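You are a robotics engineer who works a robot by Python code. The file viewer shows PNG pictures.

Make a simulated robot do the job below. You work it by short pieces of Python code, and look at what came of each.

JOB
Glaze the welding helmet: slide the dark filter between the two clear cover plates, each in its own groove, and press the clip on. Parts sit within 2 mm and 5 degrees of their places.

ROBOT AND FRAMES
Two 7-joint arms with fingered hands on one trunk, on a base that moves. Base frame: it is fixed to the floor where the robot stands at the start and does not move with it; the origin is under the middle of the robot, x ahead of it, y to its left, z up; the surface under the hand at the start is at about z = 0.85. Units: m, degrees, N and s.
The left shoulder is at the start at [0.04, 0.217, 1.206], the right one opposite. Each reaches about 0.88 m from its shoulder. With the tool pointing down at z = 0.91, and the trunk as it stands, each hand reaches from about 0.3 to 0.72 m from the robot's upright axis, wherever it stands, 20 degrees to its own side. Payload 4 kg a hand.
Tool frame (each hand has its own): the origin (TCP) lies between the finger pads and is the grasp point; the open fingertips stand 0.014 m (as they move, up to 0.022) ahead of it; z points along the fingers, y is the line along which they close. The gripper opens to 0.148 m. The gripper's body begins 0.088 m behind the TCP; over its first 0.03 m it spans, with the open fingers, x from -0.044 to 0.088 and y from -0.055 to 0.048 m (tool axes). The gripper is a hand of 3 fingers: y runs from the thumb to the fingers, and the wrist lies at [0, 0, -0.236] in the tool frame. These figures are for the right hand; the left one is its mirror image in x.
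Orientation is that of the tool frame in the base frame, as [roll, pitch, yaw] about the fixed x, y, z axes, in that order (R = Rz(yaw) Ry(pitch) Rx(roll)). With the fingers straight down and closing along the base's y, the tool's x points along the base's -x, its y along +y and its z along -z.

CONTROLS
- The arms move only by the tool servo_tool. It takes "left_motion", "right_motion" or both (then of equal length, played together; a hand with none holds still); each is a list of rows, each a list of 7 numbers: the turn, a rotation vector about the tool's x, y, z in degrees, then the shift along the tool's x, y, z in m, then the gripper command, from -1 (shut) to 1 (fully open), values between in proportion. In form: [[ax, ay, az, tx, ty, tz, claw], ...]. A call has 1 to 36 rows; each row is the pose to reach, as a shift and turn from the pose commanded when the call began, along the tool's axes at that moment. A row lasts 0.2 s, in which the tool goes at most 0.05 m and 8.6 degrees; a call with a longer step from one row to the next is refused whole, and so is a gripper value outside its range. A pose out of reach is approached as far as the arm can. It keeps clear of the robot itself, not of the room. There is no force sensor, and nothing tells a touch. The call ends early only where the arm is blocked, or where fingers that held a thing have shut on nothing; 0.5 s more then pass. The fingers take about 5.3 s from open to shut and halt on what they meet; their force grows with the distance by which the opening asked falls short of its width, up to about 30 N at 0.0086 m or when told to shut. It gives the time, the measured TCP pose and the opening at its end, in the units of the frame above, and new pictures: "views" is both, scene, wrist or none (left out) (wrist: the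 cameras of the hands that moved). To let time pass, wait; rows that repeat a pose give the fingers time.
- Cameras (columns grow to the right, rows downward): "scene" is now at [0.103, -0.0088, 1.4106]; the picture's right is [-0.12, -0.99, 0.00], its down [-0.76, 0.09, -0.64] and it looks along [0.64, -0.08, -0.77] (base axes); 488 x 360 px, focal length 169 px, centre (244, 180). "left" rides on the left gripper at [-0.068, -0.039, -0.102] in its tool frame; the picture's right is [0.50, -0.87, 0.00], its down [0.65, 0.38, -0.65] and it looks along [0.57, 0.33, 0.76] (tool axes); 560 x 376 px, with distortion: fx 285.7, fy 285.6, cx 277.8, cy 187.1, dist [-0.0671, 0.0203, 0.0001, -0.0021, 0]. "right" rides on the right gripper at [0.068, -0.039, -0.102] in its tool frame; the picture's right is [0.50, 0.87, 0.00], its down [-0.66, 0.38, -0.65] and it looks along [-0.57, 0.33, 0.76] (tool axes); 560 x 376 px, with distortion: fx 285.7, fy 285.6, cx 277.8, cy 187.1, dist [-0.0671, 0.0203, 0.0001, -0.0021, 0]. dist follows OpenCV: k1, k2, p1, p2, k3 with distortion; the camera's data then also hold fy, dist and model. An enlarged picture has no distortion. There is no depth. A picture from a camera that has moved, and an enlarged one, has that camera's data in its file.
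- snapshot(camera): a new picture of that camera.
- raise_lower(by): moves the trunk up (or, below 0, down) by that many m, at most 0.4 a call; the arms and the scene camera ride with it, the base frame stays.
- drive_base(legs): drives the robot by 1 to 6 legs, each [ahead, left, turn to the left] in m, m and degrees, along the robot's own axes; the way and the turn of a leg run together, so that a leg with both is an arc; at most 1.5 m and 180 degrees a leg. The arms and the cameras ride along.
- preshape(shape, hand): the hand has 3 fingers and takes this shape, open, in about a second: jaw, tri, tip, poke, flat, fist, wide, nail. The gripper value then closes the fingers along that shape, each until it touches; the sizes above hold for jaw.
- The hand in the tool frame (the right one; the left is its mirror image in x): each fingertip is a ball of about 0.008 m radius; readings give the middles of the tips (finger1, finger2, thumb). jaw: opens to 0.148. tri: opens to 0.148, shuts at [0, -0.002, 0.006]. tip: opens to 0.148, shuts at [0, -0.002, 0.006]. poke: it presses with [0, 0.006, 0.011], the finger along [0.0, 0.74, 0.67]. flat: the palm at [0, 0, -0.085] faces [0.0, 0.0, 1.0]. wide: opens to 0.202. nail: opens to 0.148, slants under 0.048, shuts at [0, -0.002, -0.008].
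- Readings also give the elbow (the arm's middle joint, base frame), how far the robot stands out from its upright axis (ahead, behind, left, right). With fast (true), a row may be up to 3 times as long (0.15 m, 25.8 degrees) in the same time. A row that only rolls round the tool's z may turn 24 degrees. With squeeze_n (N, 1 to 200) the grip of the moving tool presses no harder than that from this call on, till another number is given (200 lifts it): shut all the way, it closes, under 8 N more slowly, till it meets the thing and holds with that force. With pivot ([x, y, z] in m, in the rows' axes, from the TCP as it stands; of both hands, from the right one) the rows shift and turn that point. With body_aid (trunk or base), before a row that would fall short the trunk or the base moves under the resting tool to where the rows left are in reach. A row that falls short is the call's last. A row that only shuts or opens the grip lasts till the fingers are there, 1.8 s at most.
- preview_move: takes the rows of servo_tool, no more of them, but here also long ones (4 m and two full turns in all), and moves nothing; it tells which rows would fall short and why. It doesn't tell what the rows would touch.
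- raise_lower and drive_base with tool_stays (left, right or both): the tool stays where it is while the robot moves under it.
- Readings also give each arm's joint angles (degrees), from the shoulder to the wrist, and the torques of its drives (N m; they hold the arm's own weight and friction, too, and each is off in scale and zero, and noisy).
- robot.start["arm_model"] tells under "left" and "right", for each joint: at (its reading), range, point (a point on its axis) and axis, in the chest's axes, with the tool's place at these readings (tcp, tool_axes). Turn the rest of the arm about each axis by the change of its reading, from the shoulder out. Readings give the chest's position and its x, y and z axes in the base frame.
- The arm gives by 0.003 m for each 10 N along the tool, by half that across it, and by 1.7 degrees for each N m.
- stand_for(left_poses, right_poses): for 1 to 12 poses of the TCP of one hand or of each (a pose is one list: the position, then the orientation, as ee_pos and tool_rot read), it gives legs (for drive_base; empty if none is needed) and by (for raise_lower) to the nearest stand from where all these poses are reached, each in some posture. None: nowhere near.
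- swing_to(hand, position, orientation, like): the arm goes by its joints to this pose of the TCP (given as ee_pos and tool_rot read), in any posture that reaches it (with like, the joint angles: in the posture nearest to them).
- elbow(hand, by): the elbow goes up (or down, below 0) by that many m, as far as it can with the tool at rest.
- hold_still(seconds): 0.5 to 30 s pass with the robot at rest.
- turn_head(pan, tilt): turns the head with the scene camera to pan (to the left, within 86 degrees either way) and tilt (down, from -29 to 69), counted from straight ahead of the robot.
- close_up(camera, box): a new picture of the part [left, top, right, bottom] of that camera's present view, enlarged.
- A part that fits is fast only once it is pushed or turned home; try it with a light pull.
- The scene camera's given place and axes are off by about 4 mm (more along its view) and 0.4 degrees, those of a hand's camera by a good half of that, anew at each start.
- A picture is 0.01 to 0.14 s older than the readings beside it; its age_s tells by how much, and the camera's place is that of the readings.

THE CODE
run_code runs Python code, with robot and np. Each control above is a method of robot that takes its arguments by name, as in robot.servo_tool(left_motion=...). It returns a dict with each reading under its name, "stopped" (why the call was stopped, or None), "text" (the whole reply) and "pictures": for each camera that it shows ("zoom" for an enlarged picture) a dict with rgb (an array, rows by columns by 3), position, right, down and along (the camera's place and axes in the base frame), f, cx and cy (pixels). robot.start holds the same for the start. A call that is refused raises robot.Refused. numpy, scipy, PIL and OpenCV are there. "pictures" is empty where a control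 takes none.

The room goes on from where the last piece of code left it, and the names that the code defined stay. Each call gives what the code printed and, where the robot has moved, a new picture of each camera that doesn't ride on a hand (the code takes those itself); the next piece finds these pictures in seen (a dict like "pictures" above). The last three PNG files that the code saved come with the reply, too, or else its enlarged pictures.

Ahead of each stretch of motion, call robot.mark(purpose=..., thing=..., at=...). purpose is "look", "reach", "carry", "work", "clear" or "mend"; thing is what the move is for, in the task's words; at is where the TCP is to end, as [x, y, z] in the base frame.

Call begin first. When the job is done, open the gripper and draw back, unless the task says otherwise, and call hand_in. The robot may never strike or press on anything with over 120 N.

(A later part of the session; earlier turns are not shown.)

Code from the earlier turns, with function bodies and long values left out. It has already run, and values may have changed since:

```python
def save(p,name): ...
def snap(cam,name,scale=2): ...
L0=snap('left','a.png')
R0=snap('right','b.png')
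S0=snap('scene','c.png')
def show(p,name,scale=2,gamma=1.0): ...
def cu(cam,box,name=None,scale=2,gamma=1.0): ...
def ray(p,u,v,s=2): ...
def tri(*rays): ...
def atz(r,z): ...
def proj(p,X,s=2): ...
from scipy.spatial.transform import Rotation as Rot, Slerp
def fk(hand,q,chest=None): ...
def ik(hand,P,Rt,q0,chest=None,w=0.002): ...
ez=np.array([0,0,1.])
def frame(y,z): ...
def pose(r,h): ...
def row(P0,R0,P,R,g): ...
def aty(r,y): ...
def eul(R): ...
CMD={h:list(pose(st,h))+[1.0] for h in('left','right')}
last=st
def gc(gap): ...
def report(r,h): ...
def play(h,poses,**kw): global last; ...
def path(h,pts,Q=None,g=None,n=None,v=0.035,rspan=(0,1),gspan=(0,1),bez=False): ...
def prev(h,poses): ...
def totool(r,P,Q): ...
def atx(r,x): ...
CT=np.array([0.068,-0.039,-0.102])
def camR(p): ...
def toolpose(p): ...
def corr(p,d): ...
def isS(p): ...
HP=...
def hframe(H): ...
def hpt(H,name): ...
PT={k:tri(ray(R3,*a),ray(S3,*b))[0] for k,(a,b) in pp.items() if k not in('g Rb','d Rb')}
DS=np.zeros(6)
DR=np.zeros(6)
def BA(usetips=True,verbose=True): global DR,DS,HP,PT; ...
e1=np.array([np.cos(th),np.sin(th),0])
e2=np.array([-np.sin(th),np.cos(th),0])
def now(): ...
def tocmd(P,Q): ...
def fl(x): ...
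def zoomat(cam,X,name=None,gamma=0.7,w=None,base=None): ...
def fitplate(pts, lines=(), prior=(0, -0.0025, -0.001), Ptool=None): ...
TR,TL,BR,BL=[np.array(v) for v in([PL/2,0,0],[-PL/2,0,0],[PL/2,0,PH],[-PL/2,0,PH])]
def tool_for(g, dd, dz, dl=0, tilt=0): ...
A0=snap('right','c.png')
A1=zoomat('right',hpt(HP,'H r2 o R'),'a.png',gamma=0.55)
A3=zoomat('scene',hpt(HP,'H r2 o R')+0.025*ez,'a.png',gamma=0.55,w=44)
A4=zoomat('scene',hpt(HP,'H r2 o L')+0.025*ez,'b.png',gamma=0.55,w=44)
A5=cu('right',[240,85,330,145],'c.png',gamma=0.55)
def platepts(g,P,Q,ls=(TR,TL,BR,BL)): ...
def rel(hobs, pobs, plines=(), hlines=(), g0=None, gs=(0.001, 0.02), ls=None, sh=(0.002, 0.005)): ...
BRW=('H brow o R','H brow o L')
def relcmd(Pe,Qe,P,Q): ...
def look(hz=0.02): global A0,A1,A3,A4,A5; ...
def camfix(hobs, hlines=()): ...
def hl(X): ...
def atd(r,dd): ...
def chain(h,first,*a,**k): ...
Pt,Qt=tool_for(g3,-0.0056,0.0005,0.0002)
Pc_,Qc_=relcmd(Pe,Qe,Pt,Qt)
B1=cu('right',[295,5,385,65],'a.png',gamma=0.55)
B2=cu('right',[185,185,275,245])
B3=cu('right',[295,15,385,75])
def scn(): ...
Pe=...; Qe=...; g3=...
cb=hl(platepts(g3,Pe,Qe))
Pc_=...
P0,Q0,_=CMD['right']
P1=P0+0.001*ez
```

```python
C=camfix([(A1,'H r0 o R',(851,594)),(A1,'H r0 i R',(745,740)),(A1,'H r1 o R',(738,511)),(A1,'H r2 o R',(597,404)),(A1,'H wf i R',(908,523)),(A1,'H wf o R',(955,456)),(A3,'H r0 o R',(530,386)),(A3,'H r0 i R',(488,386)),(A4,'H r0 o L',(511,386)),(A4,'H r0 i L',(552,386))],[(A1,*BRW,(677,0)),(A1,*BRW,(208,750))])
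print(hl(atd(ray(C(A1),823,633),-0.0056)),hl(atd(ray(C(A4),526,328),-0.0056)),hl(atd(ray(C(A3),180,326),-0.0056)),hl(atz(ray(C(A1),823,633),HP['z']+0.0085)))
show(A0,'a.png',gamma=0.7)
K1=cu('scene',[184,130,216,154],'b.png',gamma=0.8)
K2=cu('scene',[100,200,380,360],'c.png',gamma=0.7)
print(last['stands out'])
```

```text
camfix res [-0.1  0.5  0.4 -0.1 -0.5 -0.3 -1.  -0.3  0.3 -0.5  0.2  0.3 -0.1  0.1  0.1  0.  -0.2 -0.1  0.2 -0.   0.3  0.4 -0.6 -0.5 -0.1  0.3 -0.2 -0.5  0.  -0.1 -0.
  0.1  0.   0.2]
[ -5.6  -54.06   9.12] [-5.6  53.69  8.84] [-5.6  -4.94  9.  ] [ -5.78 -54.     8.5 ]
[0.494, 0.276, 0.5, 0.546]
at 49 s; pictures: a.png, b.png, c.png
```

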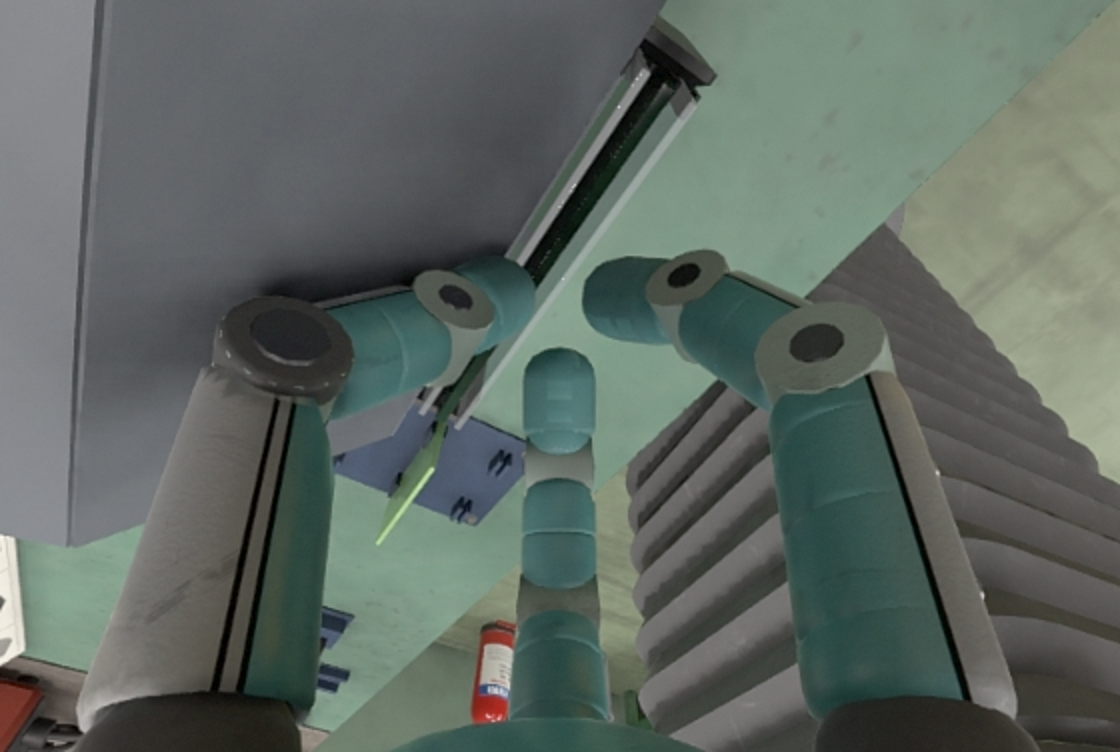

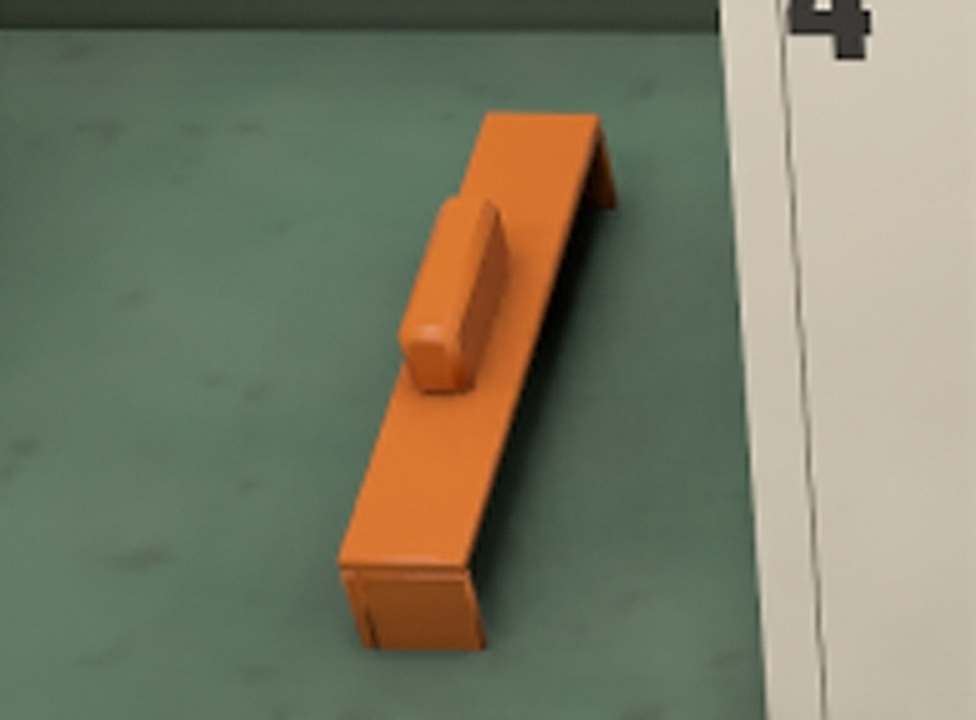

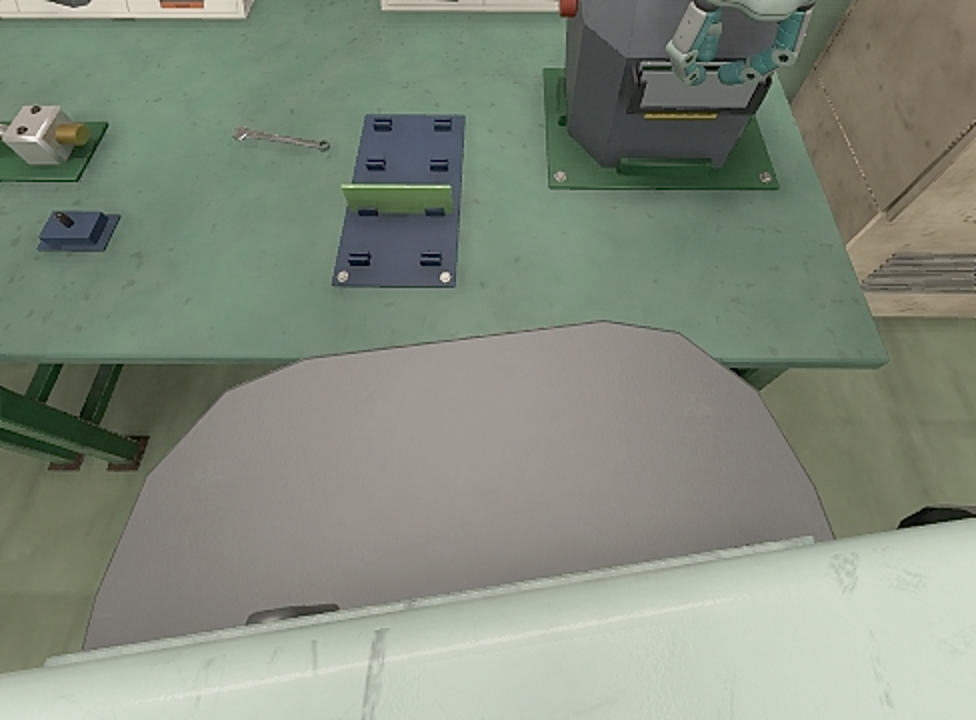

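```python
cK=corr(K2,DS)
outl=[(84,648),(95,598),(148,478),(226,391),(303,359),(603,321),(680,332),(757,390),(815,488),(835,540)]
for z in(1.0,1.05,1.1):
    X=np.array([atz(ray(cK,*uv),z) for uv in outl]);print(z,X[:,:2].round(3).tolist());print(proj(L0,X[:5]).round(0).tolist())
for uv in[(628,480),(632,545),(636,600),(638,690),(890,228),(1000,350),(1110,485)]:
    o,d=ray(corr(A0,DR),*uv);print(uv,[aty((o,d),y).round(3).tolist() for y in((0.1,0.14,0.18) if uv[0]<700 else(-0.2,-0.17,-0.14))])
cK=corr(K1,DS);ZT=0.8495
def tb(X): return np.array([X@e1,X@e2,X[2]])
nb=[atz(ray(cK,*uv),ZT) for uv in[(362,649),(486,650),(617,209)]];print([tb(x) for x in nb])
def ate(r,e,c):
    o,d=r;return o+d*(c-o@e)/(d@e)
a=nb[1]@e1
print('top',tb(ate(ray(cK,340,564),e1,a)),tb(ate(ray(cK,469,564),e1,a)),tb(ate(ray(cK,599,114),e1,nb[2]@e1)))
zt=ate(ray(cK,469,564),e1,a)[2]
hb=[atz(ray(cK,*uv),zt) for uv in[(414,392),(470,392),(511,255)]];print('handle base',[tb(x) for x in hb],tb(ate(ray(cK,428,331),e1,hb[0]@e1)))
cS=corr(S0,DS)
for n,b,t in(('cardR',(418,313),(410,172)),('cardL',(339,317),(320,175))):
    B=atz(ray(cS,*b),ZT);print(n,tb(B),tb(ate(ray(cS,*t),e2,B@e2)))
print('edge',[tb(atz(ray(cS,*uv),ZT)) for uv in[(0,510),(350,513),(708,516)]],'helmet',tb(hframe(HP)[0]))
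print(tri(ray(corr(R0,DR),492,748),ray(cS,410,172)),tri(ray(corr(R0,DR),564,458),ray(cS,418,313)))
```

```text
1.0 [[0.107, 0.201], [0.127, 0.202], [0.178, 0.189], [0.221, 0.152], [0.234, 0.106], [0.235, -0.094], [0.222, -0.144], [0.182, -0.181], [0.128, -0.194], [0.104, -0.194]]
[[732.0, 372.0], [724.0, 357.0], [719.0, 308.0], [746.0, 247.0], [803.0, 203.0]]
1.05 [[0.108, 0.175], [0.125, 0.176], [0.17, 0.164], [0.207, 0.132], [0.219, 0.091], [0.22, -0.084], [0.208, -0.128], [0.173, -0.16], [0.126, -0.172], [0.105, -0.172]]
[[777.0, 400.0], [771.0, 386.0], [769.0, 341.0], [799.0, 285.0], [855.0, 245.0]]
1.1 [[0.108, 0.149], [0.122, 0.15], [0.161, 0.14], [0.193, 0.112], [0.203, 0.077], [0.204, -0.074], [0.194, -0.111], [0.164, -0.139], [0.123, -0.149], [0.105, -0.149]]
[[832.0, 434.0], [827.0, 422.0], [829.0, 381.0], [862.0, 332.0], [917.0, 296.0]]
(628, 480) [[0.2, 0.1, 0.763], [0.175, 0.14, 0.724], [0.15, 0.18, 0.685]]
(632, 545) [[0.201, 0.1, 0.841], [0.176, 0.14, 0.81], [0.151, 0.18, 0.779]]
(636, 600) [[0.201, 0.1, 0.897], [0.176, 0.14, 0.871], [0.151, 0.18, 0.846]]
(638, 690) [[0.205, 0.1, 0.972], [0.18, 0.14, 0.954], [0.156, 0.18, 0.936]]
(890, 228) [[0.042, -0.2, 0.595], [-0.088, -0.17, 0.418], [-0.217, -0.14, 0.242]]
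(1000, 350) [[0.05, -0.2, 0.808], [-0.077, -0.17, 0.7], [-0.204, -0.14, 0.592]]
(1110, 485) [[0.07, -0.2, 0.944], [-0.05, -0.17, 0.879], [-0.171, -0.14, 0.815]]
[array([0.754 , 0.2475, 0.8495]), array([0.7539, 0.2269, 0.8495]), array([0.8749, 0.2241, 0.8495])]
top [0.7539 0.2471 0.8677] [0.7539 0.226  0.8678] [0.8749 0.2236 0.8698]
handle base [array([0.7985, 0.2431, 0.8678]), array([0.7986, 0.2337, 0.8678]), array([0.8364, 0.2332, 0.8678])] [0.7985 0.2381 0.8804]
cardR [0.7184 0.1769 0.8495] [0.886  0.1769 1.1049]
cardL [0.7029 0.3643 0.8495] [0.8651 0.3643 1.1064]
edge [array([0.261 , 0.7676, 0.8495]), array([0.2601, 0.2192, 0.8495]), array([ 0.2592, -0.3365,  0.8495])] helmet [ 0.4525 -0.17    1.0198]
(array([0.8234, 0.0575, 1.1395]), [4.9, 4.9]) (array([0.7437, 0.0882, 0.8416]), [0.07, 0.07])
at 49 s; pictures: none, as the robot has not moved
```

```python
def T(a,b,z): return a*e1+b*e2+z*ez
def Rz(d): return Rot.from_euler('z',d,degrees=True).as_matrix()
def Rpick(t): return frame(Rz(-1.2)@e2,-ez*np.cos(np.radians(t))+e1*np.sin(np.radians(t)))
keep=CMD['right']
for turn,b,t in[(80,T(0,0,0),3),(75,T(0,0,0),4),(60,T(0.035,0.12,0),2),(70,T(0,0.08,0),3)]:
    Pk=Rz(-turn)@(T(0.8175,0.241,0.883)-b);Qk=Rz(-turn)@Rpick(t)
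    Pu=keep[0]+[-0.015,0,0.06]
    Ph=Rz(-turn)@(T(0.79,0.265,1.0)-b)
    ps=[(Pu,keep[1],-.8)];ps=chain('right',ps,[Ph,Pk],Qk,n=24,rspan=(0,0.75))
    print(turn,Pk);prev('right',ps)
    q=np.array(last['right_joint angles'])
    for P,Q,_ in ps: q,e=ik('right',P-[0.004,0,0],Q,q)
    print(q.round(0),round(e,3),tb(Rz(turn)@fk('right',q)[2][3]+b))
```

```text
80 [ 0.2821 -0.8043  0.883 ]
every row is in reach
right fingertips at the last pose, as now bent (base frame): [[0.287, -0.791, 0.876], [0.288, -0.817, 0.878], [0.265, -0.805, 0.877]]
[  85.   82. -111.   38.  -95.   84.  107.] 0.0 [0.5804 0.0859 1.1878]
75 [ 0.3511 -0.7766  0.883 ]
every row is in reach
right fingertips at the last pose, as now bent (base frame): [[0.355, -0.763, 0.876], [0.358, -0.789, 0.878], [0.334, -0.778, 0.877]]
[  78.   76.  -97.   37. -105.   87.  109.] 0.0 [0.5798 0.0763 1.1773]
60 [ 0.416  -0.6737  0.883 ]
every row is in reach
right fingertips at the last pose, as now bent (base frame): [[0.416, -0.659, 0.877], [0.426, -0.683, 0.878], [0.4, -0.679, 0.877]]
[  81.   76.  -97.   60. -112.   89.  117.] 0.0 [0.6154 0.0456 1.1842]
70 [ 0.3394 -0.7609  0.883 ]
every row is in reach
right fingertips at the last pose, as now bent (base frame): [[0.342, -0.747, 0.877], [0.348, -0.772, 0.878], [0.322, -0.764, 0.877]]
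[  84.   80. -105.   48. -103.   85.  110.] 0.0 [0.5866 0.0767 1.1887]
at 49 s; pictures: scene
```

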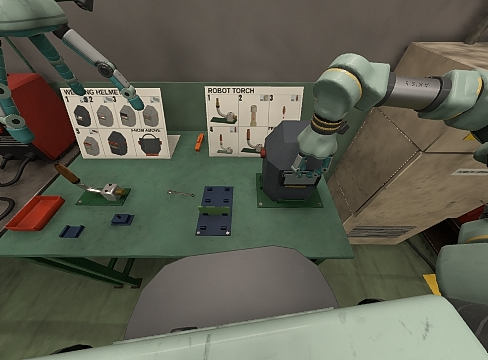

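```python
def drive(legs):
    global last
    b0=np.array(last['robot x, y, heading']); r=robot.drive_base(legs=legs); b1=np.array(r['robot x, y, heading'])
    M=Rz(b1[2]-b0[2])
    for h in CMD:
        CMD[h]=[M@(CMD[h][0]-[b0[0],b0[1],0])+[b1[0],b1[1],0],M@CMD[h][1],CMD[h][2]]
    last=r;report(r,'right')
    if r['stopped']: print(r['text'])
    return r
Pu=CMD['right'][0]+np.array([-0.006,0,0.04])
robot.mark(purpose='clear',thing='second clear cover plate',at=fl(Pu))
r=play('right',path('right',[Pu],n=4))
G0=cu('scene',[272,162,330,205],'a.png',gamma=0.6)
robot.mark(purpose='reach',thing='clip',at=fl(T(0.8175,0.241,0.883)))
r=drive([[0,0,75]])
K0=snap('scene','b.png');K3=snap('right','c.png')
```

```text
t 50.2 stopped None
 pos [ 0.4129 -0.2268  1.0862] rot [-178.2, 0.3, -95.8] gap 0.0145 | err mm [-2.7  0.9 -0.4] deg [ 0.23 -0.2  -0.2 ]
 tips [[0.0123, 0.0078, 0.0067], [-0.0126, 0.0079, 0.0056], [-0.0003, -0.0152, 0.0058]]
 q [110.7, 50.2, -93.0, 120.6, -112.0, 114.6, 38.4] tau [14.43, -4.32, 5.86, -1.13, -0.03, 0.04, -0.01]
 chest [0.0047, 0.0005, 1.205] base [-0.0017, -0.0013, 0.2]
t 54.0 stopped None
 pos [0.328  0.3389 1.0874] rot [-178.1, 0.4, -20.8] gap 0.0145 | err mm [-5.3 -0.7  0.8] deg [0.38 0.22 0.5 ]
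 tips [[0.0123, 0.0078, 0.0067], [-0.0126, 0.0079, 0.0056], [-0.0003, -0.0152, 0.0058]]
 q [110.7, 50.2, -93.1, 120.5, -112.0, 114.6, 38.3] tau [13.79, -3.05, 6.02, -0.81, -0.04, -0.08, -0.01]
 chest [0.0023, 0.0034, 1.2041] base [0.0025, -0.0008, 74.5]
at 54 s; pictures: scene, a.png, b.png, c.png
```

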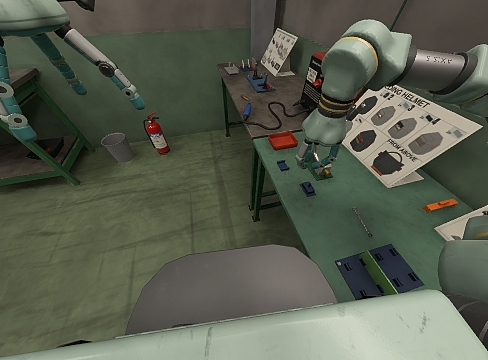

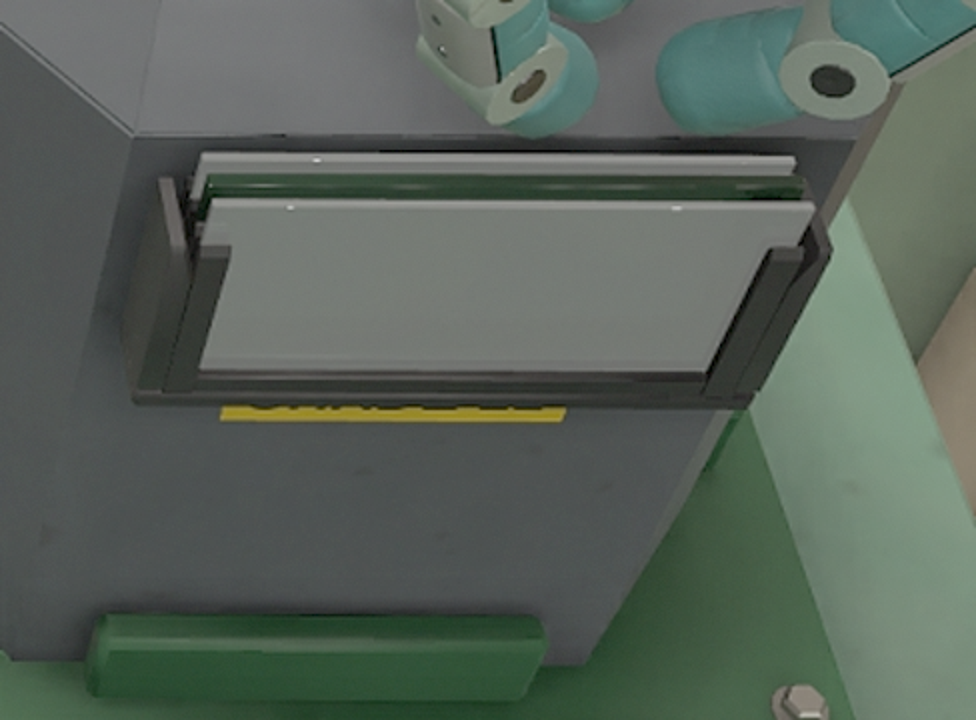

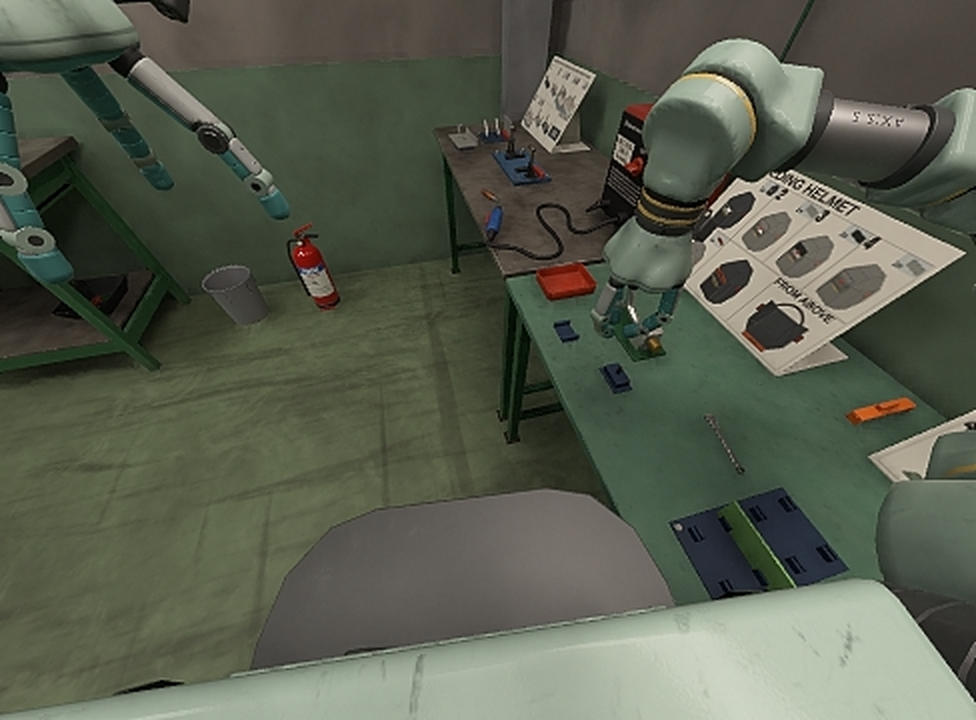

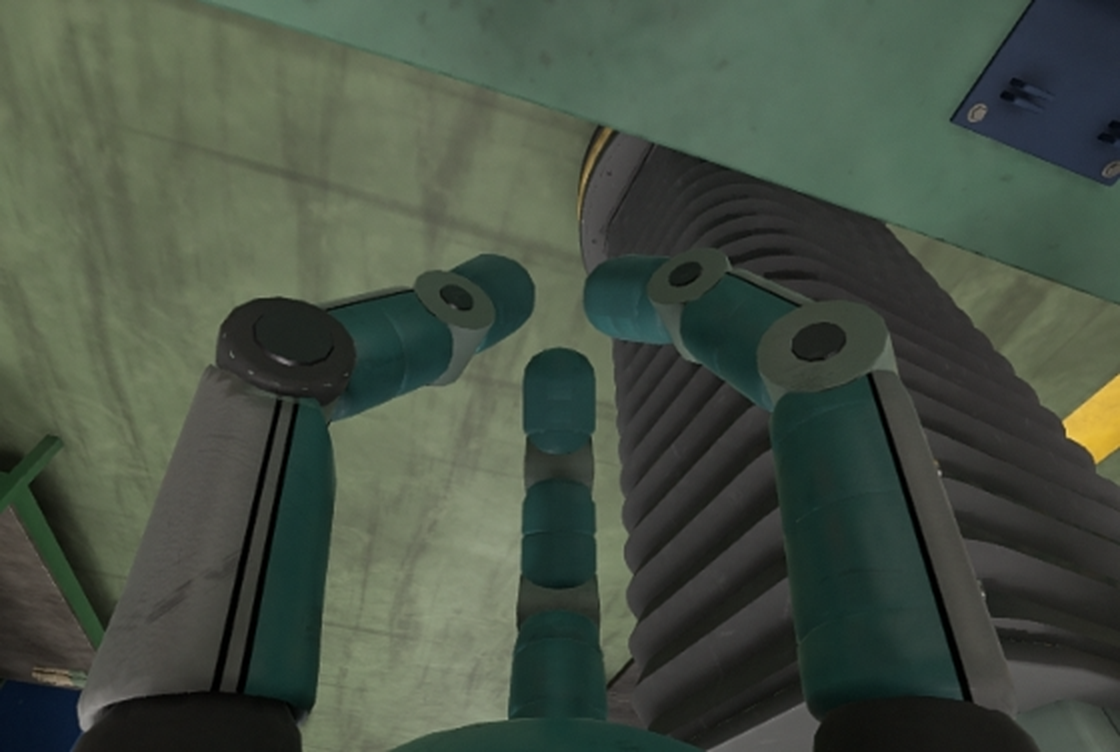

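```python
K4=cu('scene',[418,188,464,222.5],'a.png',gamma=0.8)
K5=cu('scene',[360,110,488,250],'b.png',gamma=0.8)
K6=cu('scene',[328,235,430,310],'c.png',gamma=0.8)
c=corr(K4,DS);print(proj(c,[T(0.754,0.2475,ZT),T(0.754,0.2269,ZT),T(0.754,0.2471,0.868),T(0.8775,0.2236,0.868)]))
print(proj(corr(K6,DS),[PT['boltL'],PT['rack nl'],PT['rack fr']]))
print(tb(tri(ray(corr(K0,DS),965,254),ray(cS,320,175))[0]))
P,Q=now();print(P,eul(Q),eul(CMD['right'][1]))
```

```text
[[ 88.2182 433.3279]
 [193.9952 532.4512]
 [175.5118 381.8257]
 [848.1549 339.4563]]
[[108.3821 278.0336]
 [ 61.9876 256.2699]
 [921.6013 486.2442]]
[0.8728 0.368  1.1035]
[0.3259 0.341  1.0865] [-178.0998    0.3883  -20.808 ] [-178.3767    0.0532  -21.3046]
at 54 s; pictures: a.png, b.png, c.png
```

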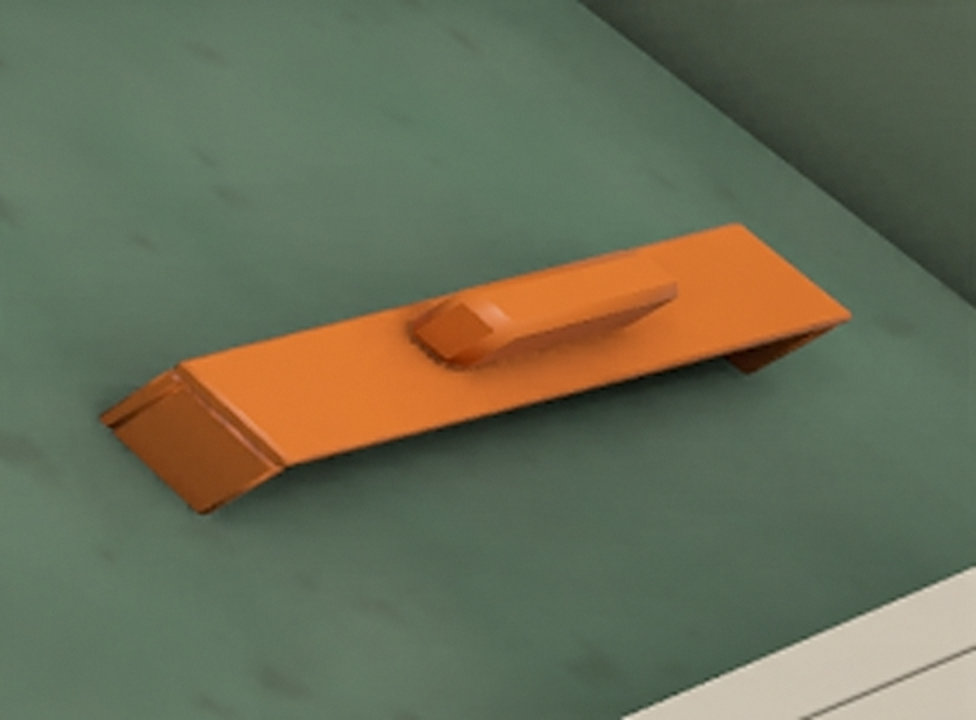

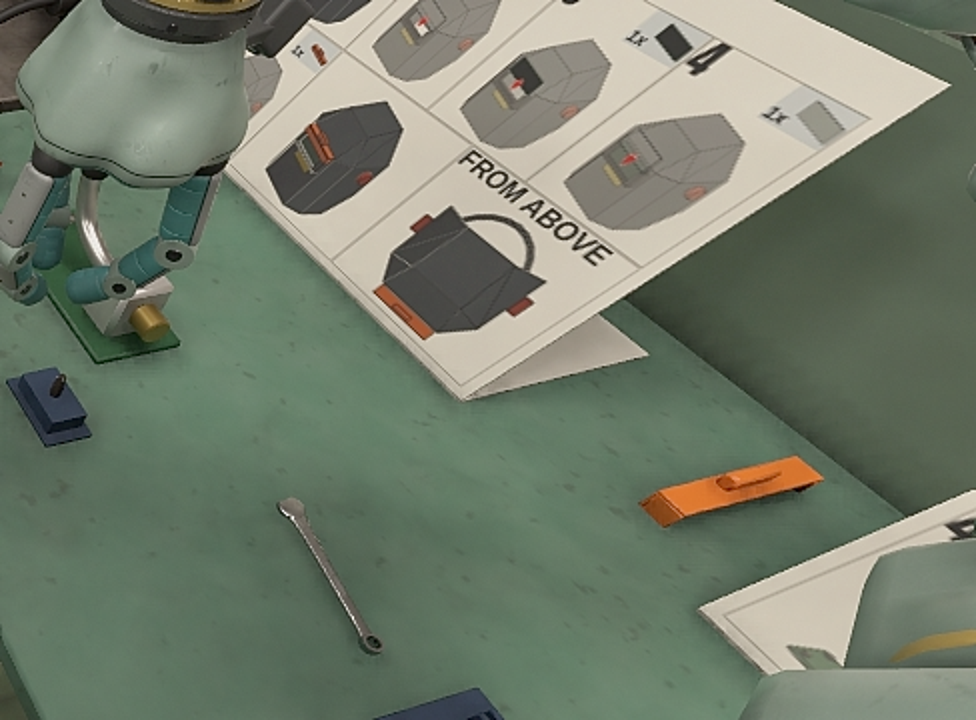

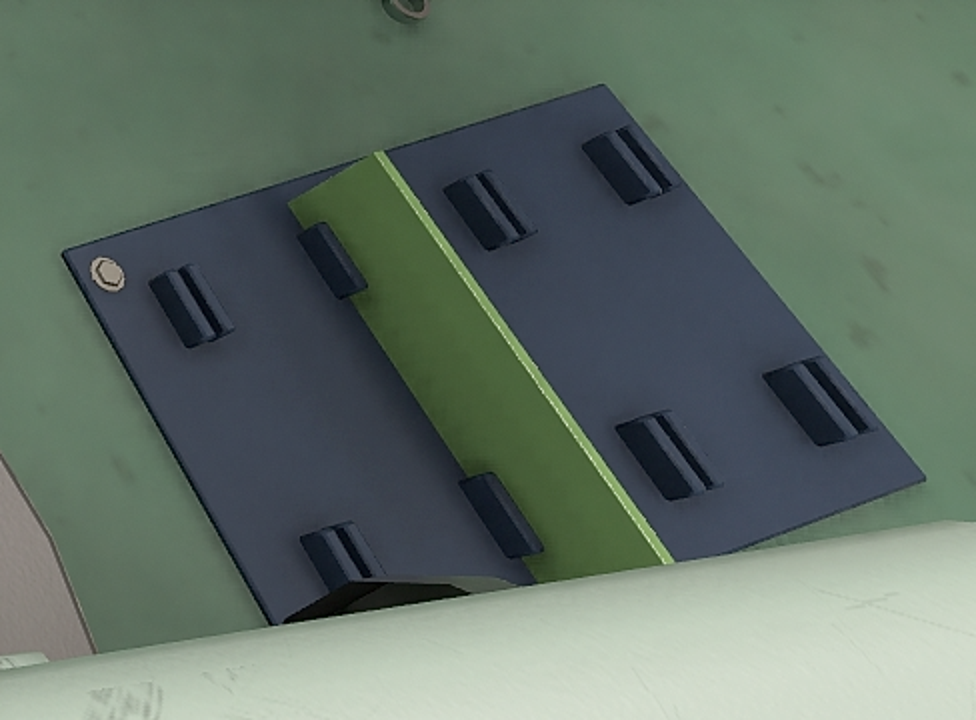

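```python
c=corr(K4,DS)
cl=[tb(atz(ray(c,*uv),0.868)) for uv in[(183,362),(288,463),(739,224),(851,317)]];print(cl,np.mean(cl,0))
print('cardR',tb(atz(ray(corr(K5,DS),698,609),ZT)),'cardL',tb(atz(ray(corr(K5,DS),464,401),ZT)))
P,Q=now();Pr,Qr=pose(last,'right');CMD['right']=[(P+Pr)/2,Q,CMD['right'][2]]
Qk=Rpick(3)
ps=path('right',[T(0.55,0.29,1.09),T(0.74,0.272,1.05),T(0.815,0.262,0.925)],Qk,gc(0.028),n=30,bez=True)
# turn at an even rate, done before the hand gets between the cards
Q0=CMD['right'][1];rv=Rot.from_matrix(Q0.T@Qk).as_rotvec();print(np.degrees(rv))
w=np.r_[0.4,0.75,np.ones(18),0.75,0.4];u=np.r_[np.cumsum(w)/w.sum(),np.ones(8)]
ps=[(p[0],Q0@Rot.from_rotvec(rv*k).as_matrix(),p[2]) for p,k in zip(ps,u)]
print(tb(ps[21][0]),tb(ps[24][0]))
prev('right',ps)
```

```text
[array([0.759, 0.25 , 0.868]), array([0.7579, 0.2293, 0.868 ]), array([0.8837, 0.2472, 0.868 ]), array([0.8828, 0.227 , 0.868 ])] [0.8209 0.2384 0.868 ]
cardR [0.7242 0.1752 0.8495] cardL [0.7092 0.3604 0.8495]
[  4.6345   2.2656 167.3596]
[0.7373 0.272  1.0037] [0.789  0.2653 0.9601]
every row is in reach
right fingertips at the last pose, as now bent (base frame): [[0.83, 0.168, 0.92], [0.855, 0.164, 0.922], [0.839, 0.143, 0.921]]
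at 54 s; pictures: scene
```

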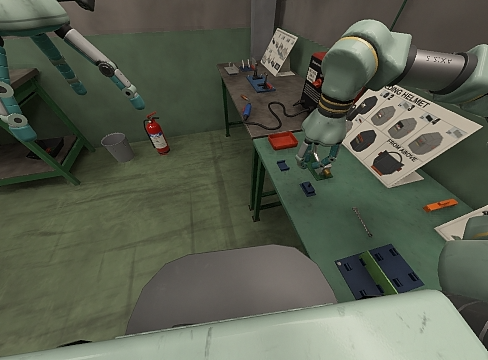

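```python
robot.mark(purpose='reach',thing='clip',at=fl(T(0.821,0.243,0.883)))
r=play('right',ps)
P,Q=now();print(tb(P),eul(Q),tb(np.array(r['right_elbow'])))
K7=snap('right','a.png');K8=cu('scene',[360,110,488,250],'b.png',gamma=0.8)
```

```text
t 61.1 stopped None
 pos [0.8402 0.159  0.9275] rot [179.9, 3.3, 171.8] gap 0.0286 | err mm [-0.9 -0.3  2.5] deg [-0.01 -0.3   0.1 ]
 tips [[0.0192, 0.0109, 0.0054], [-0.0195, 0.0104, 0.0064], [0.0008, -0.0222, 0.0062]]
 q [87.8, 74.0, -99.2, 35.8, -112.5, 96.3, 105.5] tau [10.19, 1.92, 3.84, -0.3, -0.13, 0.06, 0.05]
 chest [0.0023, 0.0032, 1.2048] base [0.0025, -0.0008, 74.5]
[0.8142 0.2624 0.9274] [179.9204   3.3237 171.8228] [0.5795 0.0874 1.1961]
at 61 s; pictures: scene, a.png, b.png
```

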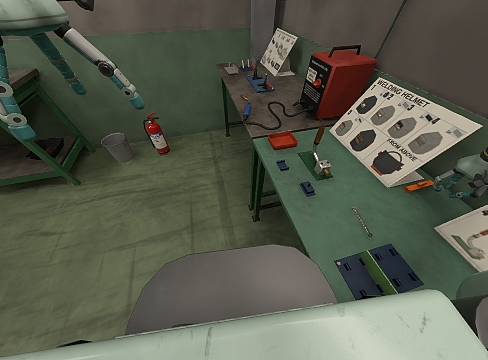

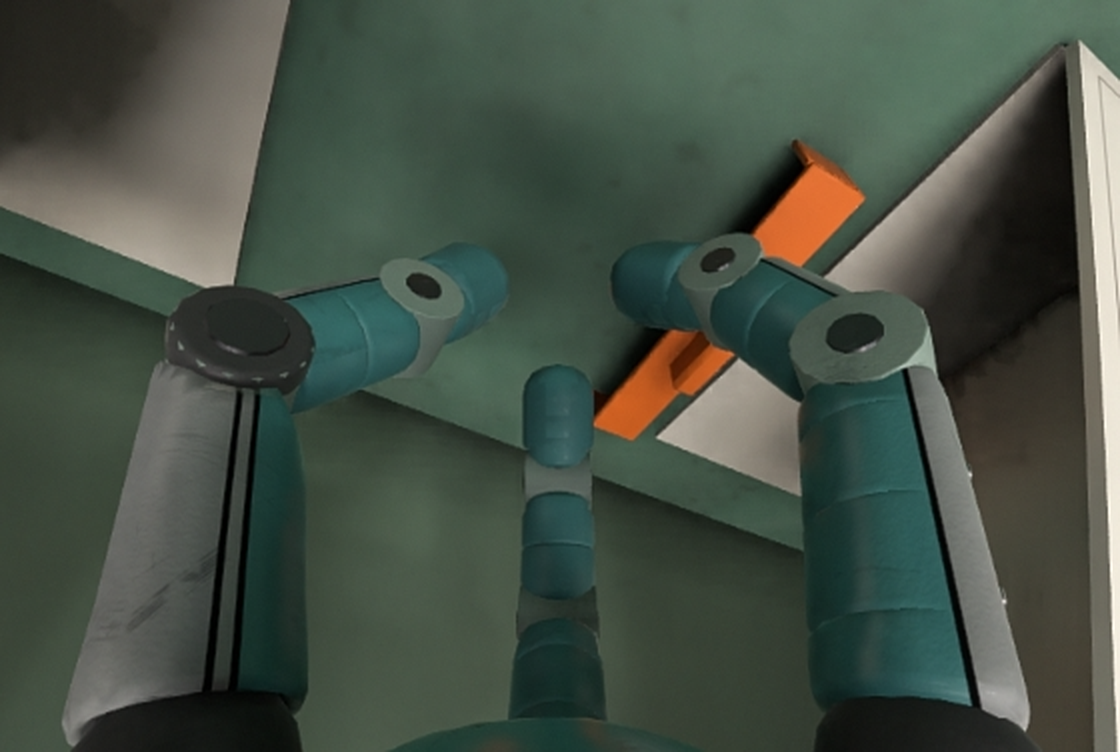

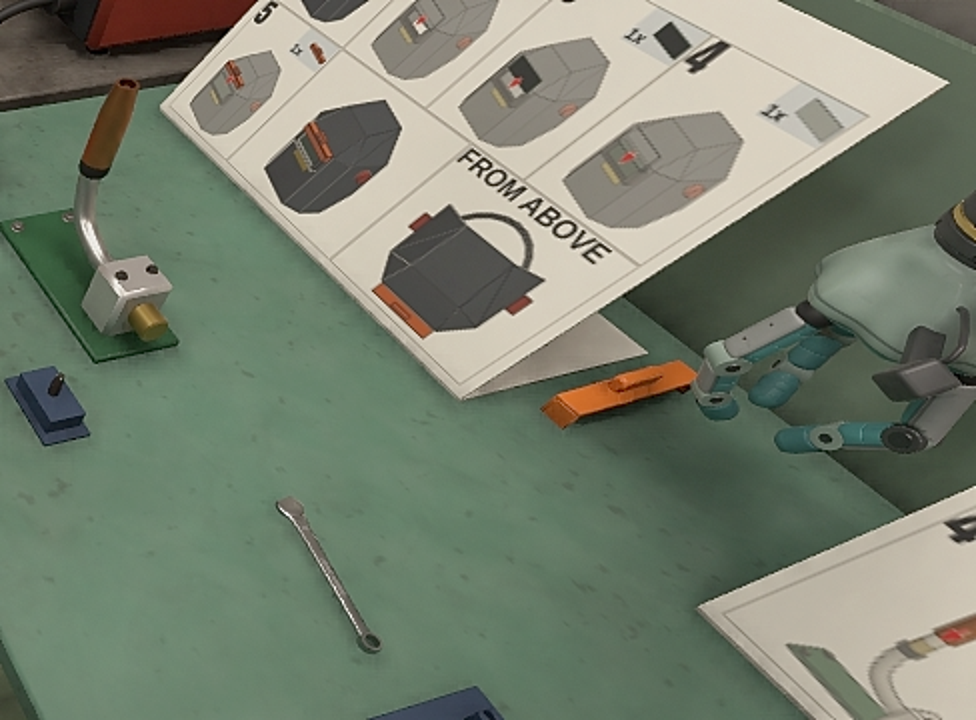

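```python
K9=cu('right',[365,58,455,118],'a.png',gamma=0.8)
K10=cu('right',[285,160,385,227],'b.png',gamma=0.8)
K11=cu('scene',[398,169,444,203.5],'c.png',gamma=0.8)
c=corr(K7,DR)
print([tb(atz(ray(c,*uv),0.868)) for uv in[(812,163),(865,199),(595,427),(633,440)]])
print('foot L',[tb(atz(ray(c,*uv),ZT+0.002)) for uv in[(657,435),(850,250),(1064,45)]],'foot R',[tb(atz(ray(c,*uv),ZT+0.002)) for uv in[(290,0),(234,285)]])
```

```text
[array([0.7659, 0.3148, 0.868 ]), array([0.7657, 0.3363, 0.868 ]), array([0.8917, 0.321 , 0.868 ]), array([0.8905, 0.3391, 0.868 ])]
foot L [array([0.8976, 0.3587, 0.8515]), array([0.784 , 0.3586, 0.8515]), array([0.7085, 0.3594, 0.8515])] foot R [array([0.8039, 0.1726, 0.8515]), array([0.9089, 0.1731, 0.8515])]
at 61 s; pictures: a.png, b.png, c.png
```

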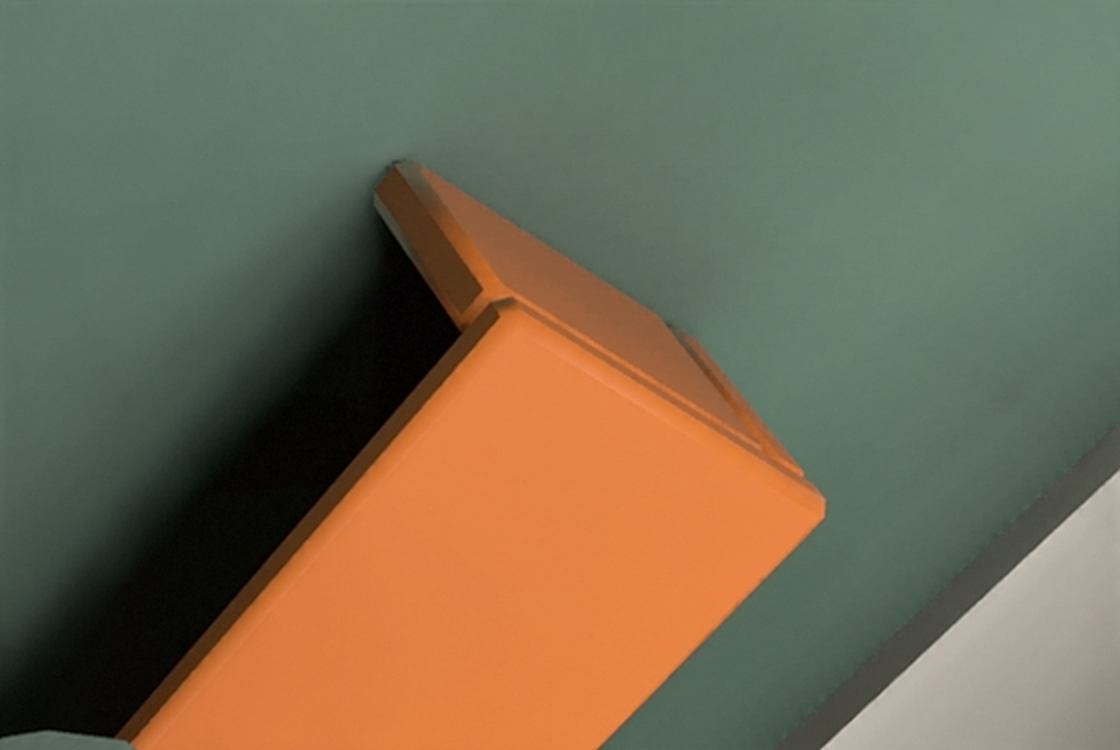

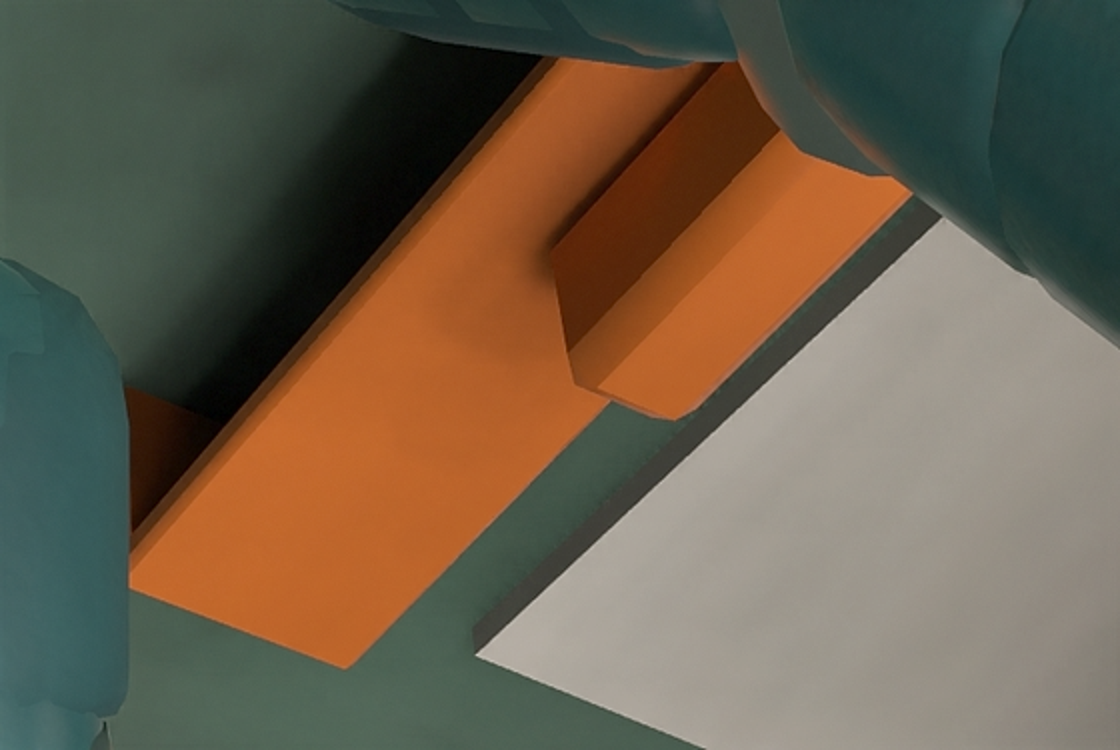

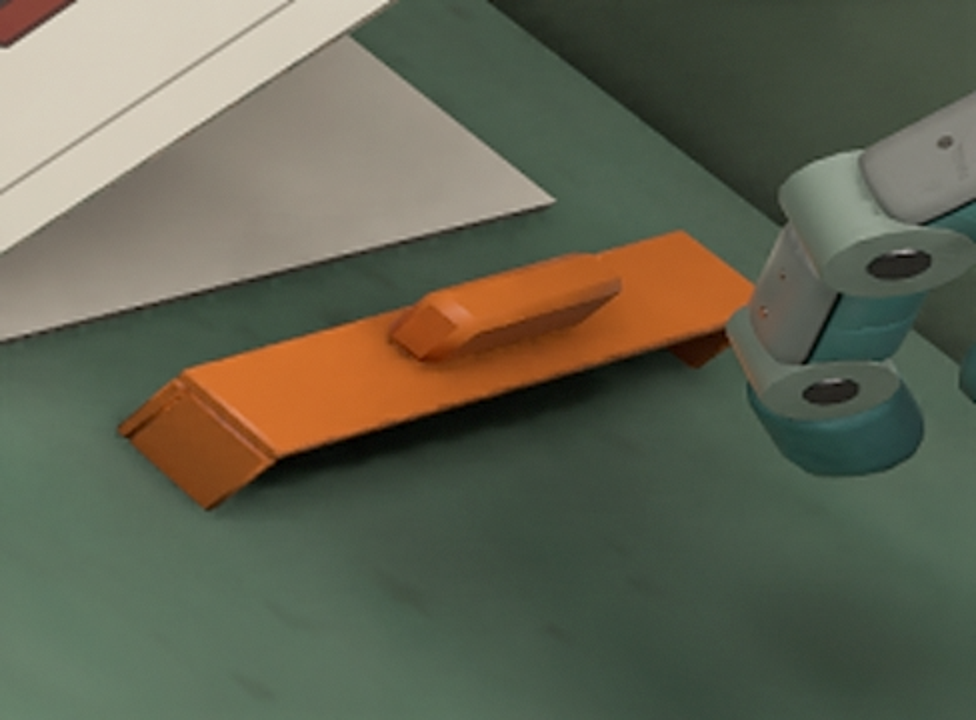

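```python
c9,c10,c11=corr(K9,DR),corr(K10,DR),corr(K11,DS)
for n,a,b in[('nTR',(c9,507,303),(276,455)),('nTL',(c9,828,503),(186,371)),('fTL',(c10,346,669),(682,231)),('nBR',(c9,395,160),(208,510)),('nBL',(c9,690,333),(118,432)),('hand far top R',(c10,596,390),(619,279)),('foot',(c10,476,656),(555,200))]:
    X,e=tri(ray(*a),ray(c11,*b));print(n,tb(X),e)
zt=0.868
b=atz(ray(c10,552,250),zt);print('hbase',tb(b),tb(atz(ray(c10,724,64),zt)),'side top',tb(ate(ray(c10,568,352),e2,b@e2)),tb(ate(ray(c10,779,131),e2,b@e2-0.0005)))
for zz in(0.880,0.882): print(tb(atz(ray(c10,596,390),zz)),tb(atz(ray(c10,678,420),zz)))
print([tb(atz(ray(*a),zt)) for a in[(c9,507,303),(c9,828,503),(c9,600,750),(c9,140,750),(c10,346,669),(c10,610,402),(c10,130,580),(c10,562,60)]])
# card edge as seen by the hand camera
c=corr(K7,DR);n_=np.array([-0.836,0,0.548]);n_=n_[0]*e1+n_[2]*ez
for uv in[(1072,60),(1083,300),(1096,600),(1100,740)]: print('card edge',tb(ate(ray(c,*uv),n_,T(0.709,0,0.85)@n_)))
```

```text
nTR [0.7666 0.3182 0.8631] [0.34, 0.34]
nTL [0.7658 0.3386 0.8643] [0.06, 0.06]
fTL [0.897  0.3437 0.861 ] [0.34, 0.34]
nBR [0.7667 0.3178 0.8454] [0.44, 0.44]
nBL [0.7655 0.3378 0.8455] [0.12, 0.12]
hand far top R [0.8515 0.3312 0.8751] [0.44, 0.44]
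foot [0.9051 0.3641 0.8449] [0.34, 0.34]
hbase [0.848  0.3263 0.868 ] [0.8298 0.326  0.868 ] side top [0.8482 0.3263 0.8776] [0.8267 0.3258 0.8777]
[0.8483 0.3282 0.88  ] [0.8478 0.3344 0.88  ]
[0.8468 0.3268 0.882 ] [0.8463 0.3329 0.882 ]
[array([0.7658, 0.315 , 0.868 ]), array([0.7652, 0.3359, 0.868 ]), array([0.7802, 0.3368, 0.868 ]), array([0.792 , 0.3165, 0.868 ]), array([0.8907, 0.3389, 0.868 ]), array([0.8575, 0.3384, 0.868 ]), array([0.8905, 0.3195, 0.868 ]), array([0.8347, 0.317 , 0.868 ])]
card edge [0.7093 0.3659 0.8504]
card edge [0.7493 0.3727 0.9115]
card edge [0.7873 0.382  0.9695]
card edge [0.8023 0.3853 0.9923]
at 61 s; pictures: none, as the robot has not moved
```

```python
ce=np.array([tb(ate(ray(c,*uv),e2,0.359)) for uv in[(1072,60),(1083,300),(1096,600),(1100,740)]]);print(ce)
kk=np.polyfit(ce[:,2],ce[:,0],1);print(np.degrees(np.arctan(kk[0])))
zs=np.linspace(0.85,1.105,120)
CARD=np.array([T(np.polyval(kk,z),y,z) for z in zs for y in(0.3588,0.37,0.385)]+[T(np.polyval(kk,z)+0.014,y,z) for z in zs for y in(0.175,0.16)])
def segd(X,a,b):
    a=np.array(a);b=np.array(b);t=np.clip((X-a)@(b-a)/((b-a)@(b-a)),0,1);return np.linalg.norm(X-a-t[:,None]*(b-a),axis=1).min()
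def clear(P,Q,r=0.02):
    X=(CARD-P)@Q; rad=np.hypot(X[:,0],X[:,1])
    d=[np.where(X[:,2]<-0.085,rad-0.048,np.hypot(np.maximum(rad-0.048,0),X[:,2]+0.085)).min()]
    f=[]
    for a in(30,150,270):
        u=np.array([np.cos(np.radians(a)),np.sin(np.radians(a)),0]);k=u*(r+0.031)-[0,0,0.04]
        f+=[segd(X,u*0.035-[0,0,0.09],k)-0.012,segd(X,k,u*r+[0,0,0.006])-0.011]
    return np.round(np.array(d+[min(f),segd(X,CT,CT+[0.005,0,-0.02])-0.022])*1000,1)
def Rl(tilt,lean,yaw=1.5):
    a=Rz(yaw)@e1;b=Rz(yaw)@e2
    return Rot.from_rotvec(a*np.radians(lean)).as_matrix()@frame(b,-ez*np.cos(np.radians(tilt))+a*np.sin(np.radians(tilt)))
def by_thumb(X,Q,r=0.02): return X-Q@np.array([0,-r,0.0057])
h=0.3306
for tilt in(3,6):
  for lean in(11,13,15):
    Q=Rl(tilt,lean);P=by_thumb(T(0.828,h-0.0155,0.876),Q)
    q,e=ik('right',Rz(-75)@(P-[0.001,0,0])-[0.004,0,0],Rz(-75)@Q,np.array(last['right_joint angles']))
    print(tilt,lean,tb(P),tb(Q[:,2]),clear(P,Q),clear(P+0.012*ez,Q),q.round(0),round(e,3))
  for y in(0.295,0.28,0.265):
    Q=Rl(tilt,0);P=T(0.828,y,0.8822)
    q,e=ik('right',Rz(-75)@(P-[0.001,0,0])-[0.004,0,0],Rz(-75)@Q,np.array(last['right_joint angles']))
    print(' final',y,clear(P,Q),q.round(0),round(e,3));prev('right',[(P,Q,-.7)])
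```

```text
[[0.7109 0.359  0.8589]
 [0.7487 0.359  0.922 ]
 [0.7807 0.359  0.9775]
 [0.7925 0.359  0.9975]]
30.445971338964846
3 11 [0.8272 0.3336 0.8854] [ 0.0473  0.1919 -0.9803] [ 4.8 12.9 64.5] [ 2.8  8.2 66.2] [ 75.  61. -88.  11. -97.  84.  94.] 0.966
3 13 [0.8272 0.3333 0.886 ] [ 0.0464  0.2259 -0.973 ] [ 9.2 14.  67.7] [ 6.8  9.1 69.2] [ 74.  62. -86.  11. -95.  84.  93.] 0.762
3 15 [0.8272 0.3329 0.8867] [ 0.0456  0.2597 -0.9646] [13.2 14.8 70.8] [10.5  9.8 72.2] [ 74.  62. -85.  11. -94.  83.  92.] 0.568
 final 0.295 [16.  36.4 64.6] [  77.   61.  -95.   11. -103.   90.   94.] 1.095
right hand would fall short: row 1 (row 1: the arm is stretched; short by 0.028 m and 1.0 degrees; no clear posture reaches the last pose from here; it does with the base 0.0 m ahead and -0.1 to the left; it does with the tool turned by [19.0, -23.0, 1.0] degrees about the base axes; with body_aid the robot looks for a place from which the rows are in reach)
right fingertips at the last pose, as now bent (base frame): [[0.841, 0.202, 0.877], [0.878, 0.197, 0.879], [0.856, 0.167, 0.878]]
 final 0.28 [31.  49.9 51.1] [  76.   62.  -94.   11. -104.   91.   92.] 0.688
right hand would fall short: row 1 (row 1: the arm is stretched; short by 0.02 m and 1.0 degrees; no clear posture reaches the last pose from here; it does with the base 0.0 m ahead and -0.1 to the left; it does with the tool turned by [19.0, -23.0, 1.0] degrees about the base axes; with body_aid the robot looks for a place from which the rows are in reach)
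right fingertips at the last pose, as now bent (base frame): [[0.839, 0.187, 0.877], [0.877, 0.183, 0.879], [0.855, 0.153, 0.878]]
 final 0.265 [41.8 49.6 38.4] [  76.   63.  -94.   11. -104.   92.   90.] 0.299
right hand would fall short: row 1 (row 1: the arm is stretched; short by 0.009 m and 1.0 degrees; the last pose is in reach with the trunk moved by -0.05 m; with body_aid the robot looks for a place from which the rows are in reach)
right fingertips at the last pose, as now bent (base frame): [[0.837, 0.172, 0.877], [0.875, 0.168, 0.879], [0.853, 0.138, 0.878]]
6 11 [0.8269 0.3336 0.8854] [ 0.0995  0.1924 -0.9762] [ 3.1 11.3 64.6] [ 1.2  6.9 66.4] [ 75.  61. -87.  11. -98.  83.  95.] 0.224
6 13 [0.8269 0.3333 0.886 ] [ 0.0986  0.2264 -0.969 ] [ 7.2 12.6 67.6] [ 5.   8.  69.3] [ 74.  62. -86.  13. -97.  82.  95.] 0.021
6 15 [0.8269 0.3329 0.8867] [ 0.0978  0.26   -0.9606] [11.1 13.6 70.5] [ 8.6  8.8 72.1] [ 73.  67. -86.  22. -95.  78. 100.] 0.002
 final 0.295 [16.2 35.8 65.4] [  76.   60.  -94.   11. -105.   89.   95.] 0.377
right hand would fall short: row 1 (row 1: the arm is stretched; short by 0.01 m and 1.0 degrees; the last pose is in reach with the trunk moved by -0.05 m; with body_aid the robot looks for a place from which the rows are in reach)
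right fingertips at the last pose, as now bent (base frame): [[0.841, 0.202, 0.876], [0.879, 0.197, 0.88], [0.857, 0.167, 0.878]]
 final 0.28 [31.2 49.6 52.2] [  76.   64.  -94.   16. -105.   89.   97.] 0.007
every row is in reach
right fingertips at the last pose, as now bent (base frame): [[0.839, 0.187, 0.876], [0.877, 0.183, 0.88], [0.855, 0.153, 0.878]]
 final 0.265 [41.6 47.7 39.7] [  77.   70.  -96.   27. -105.   87.  103.] 0.001
every row is in reach
right fingertips at the last pose, as now bent (base frame): [[0.837, 0.172, 0.876], [0.875, 0.168, 0.88], [0.853, 0.138, 0.878]]
at 61 s; pictures: scene
```

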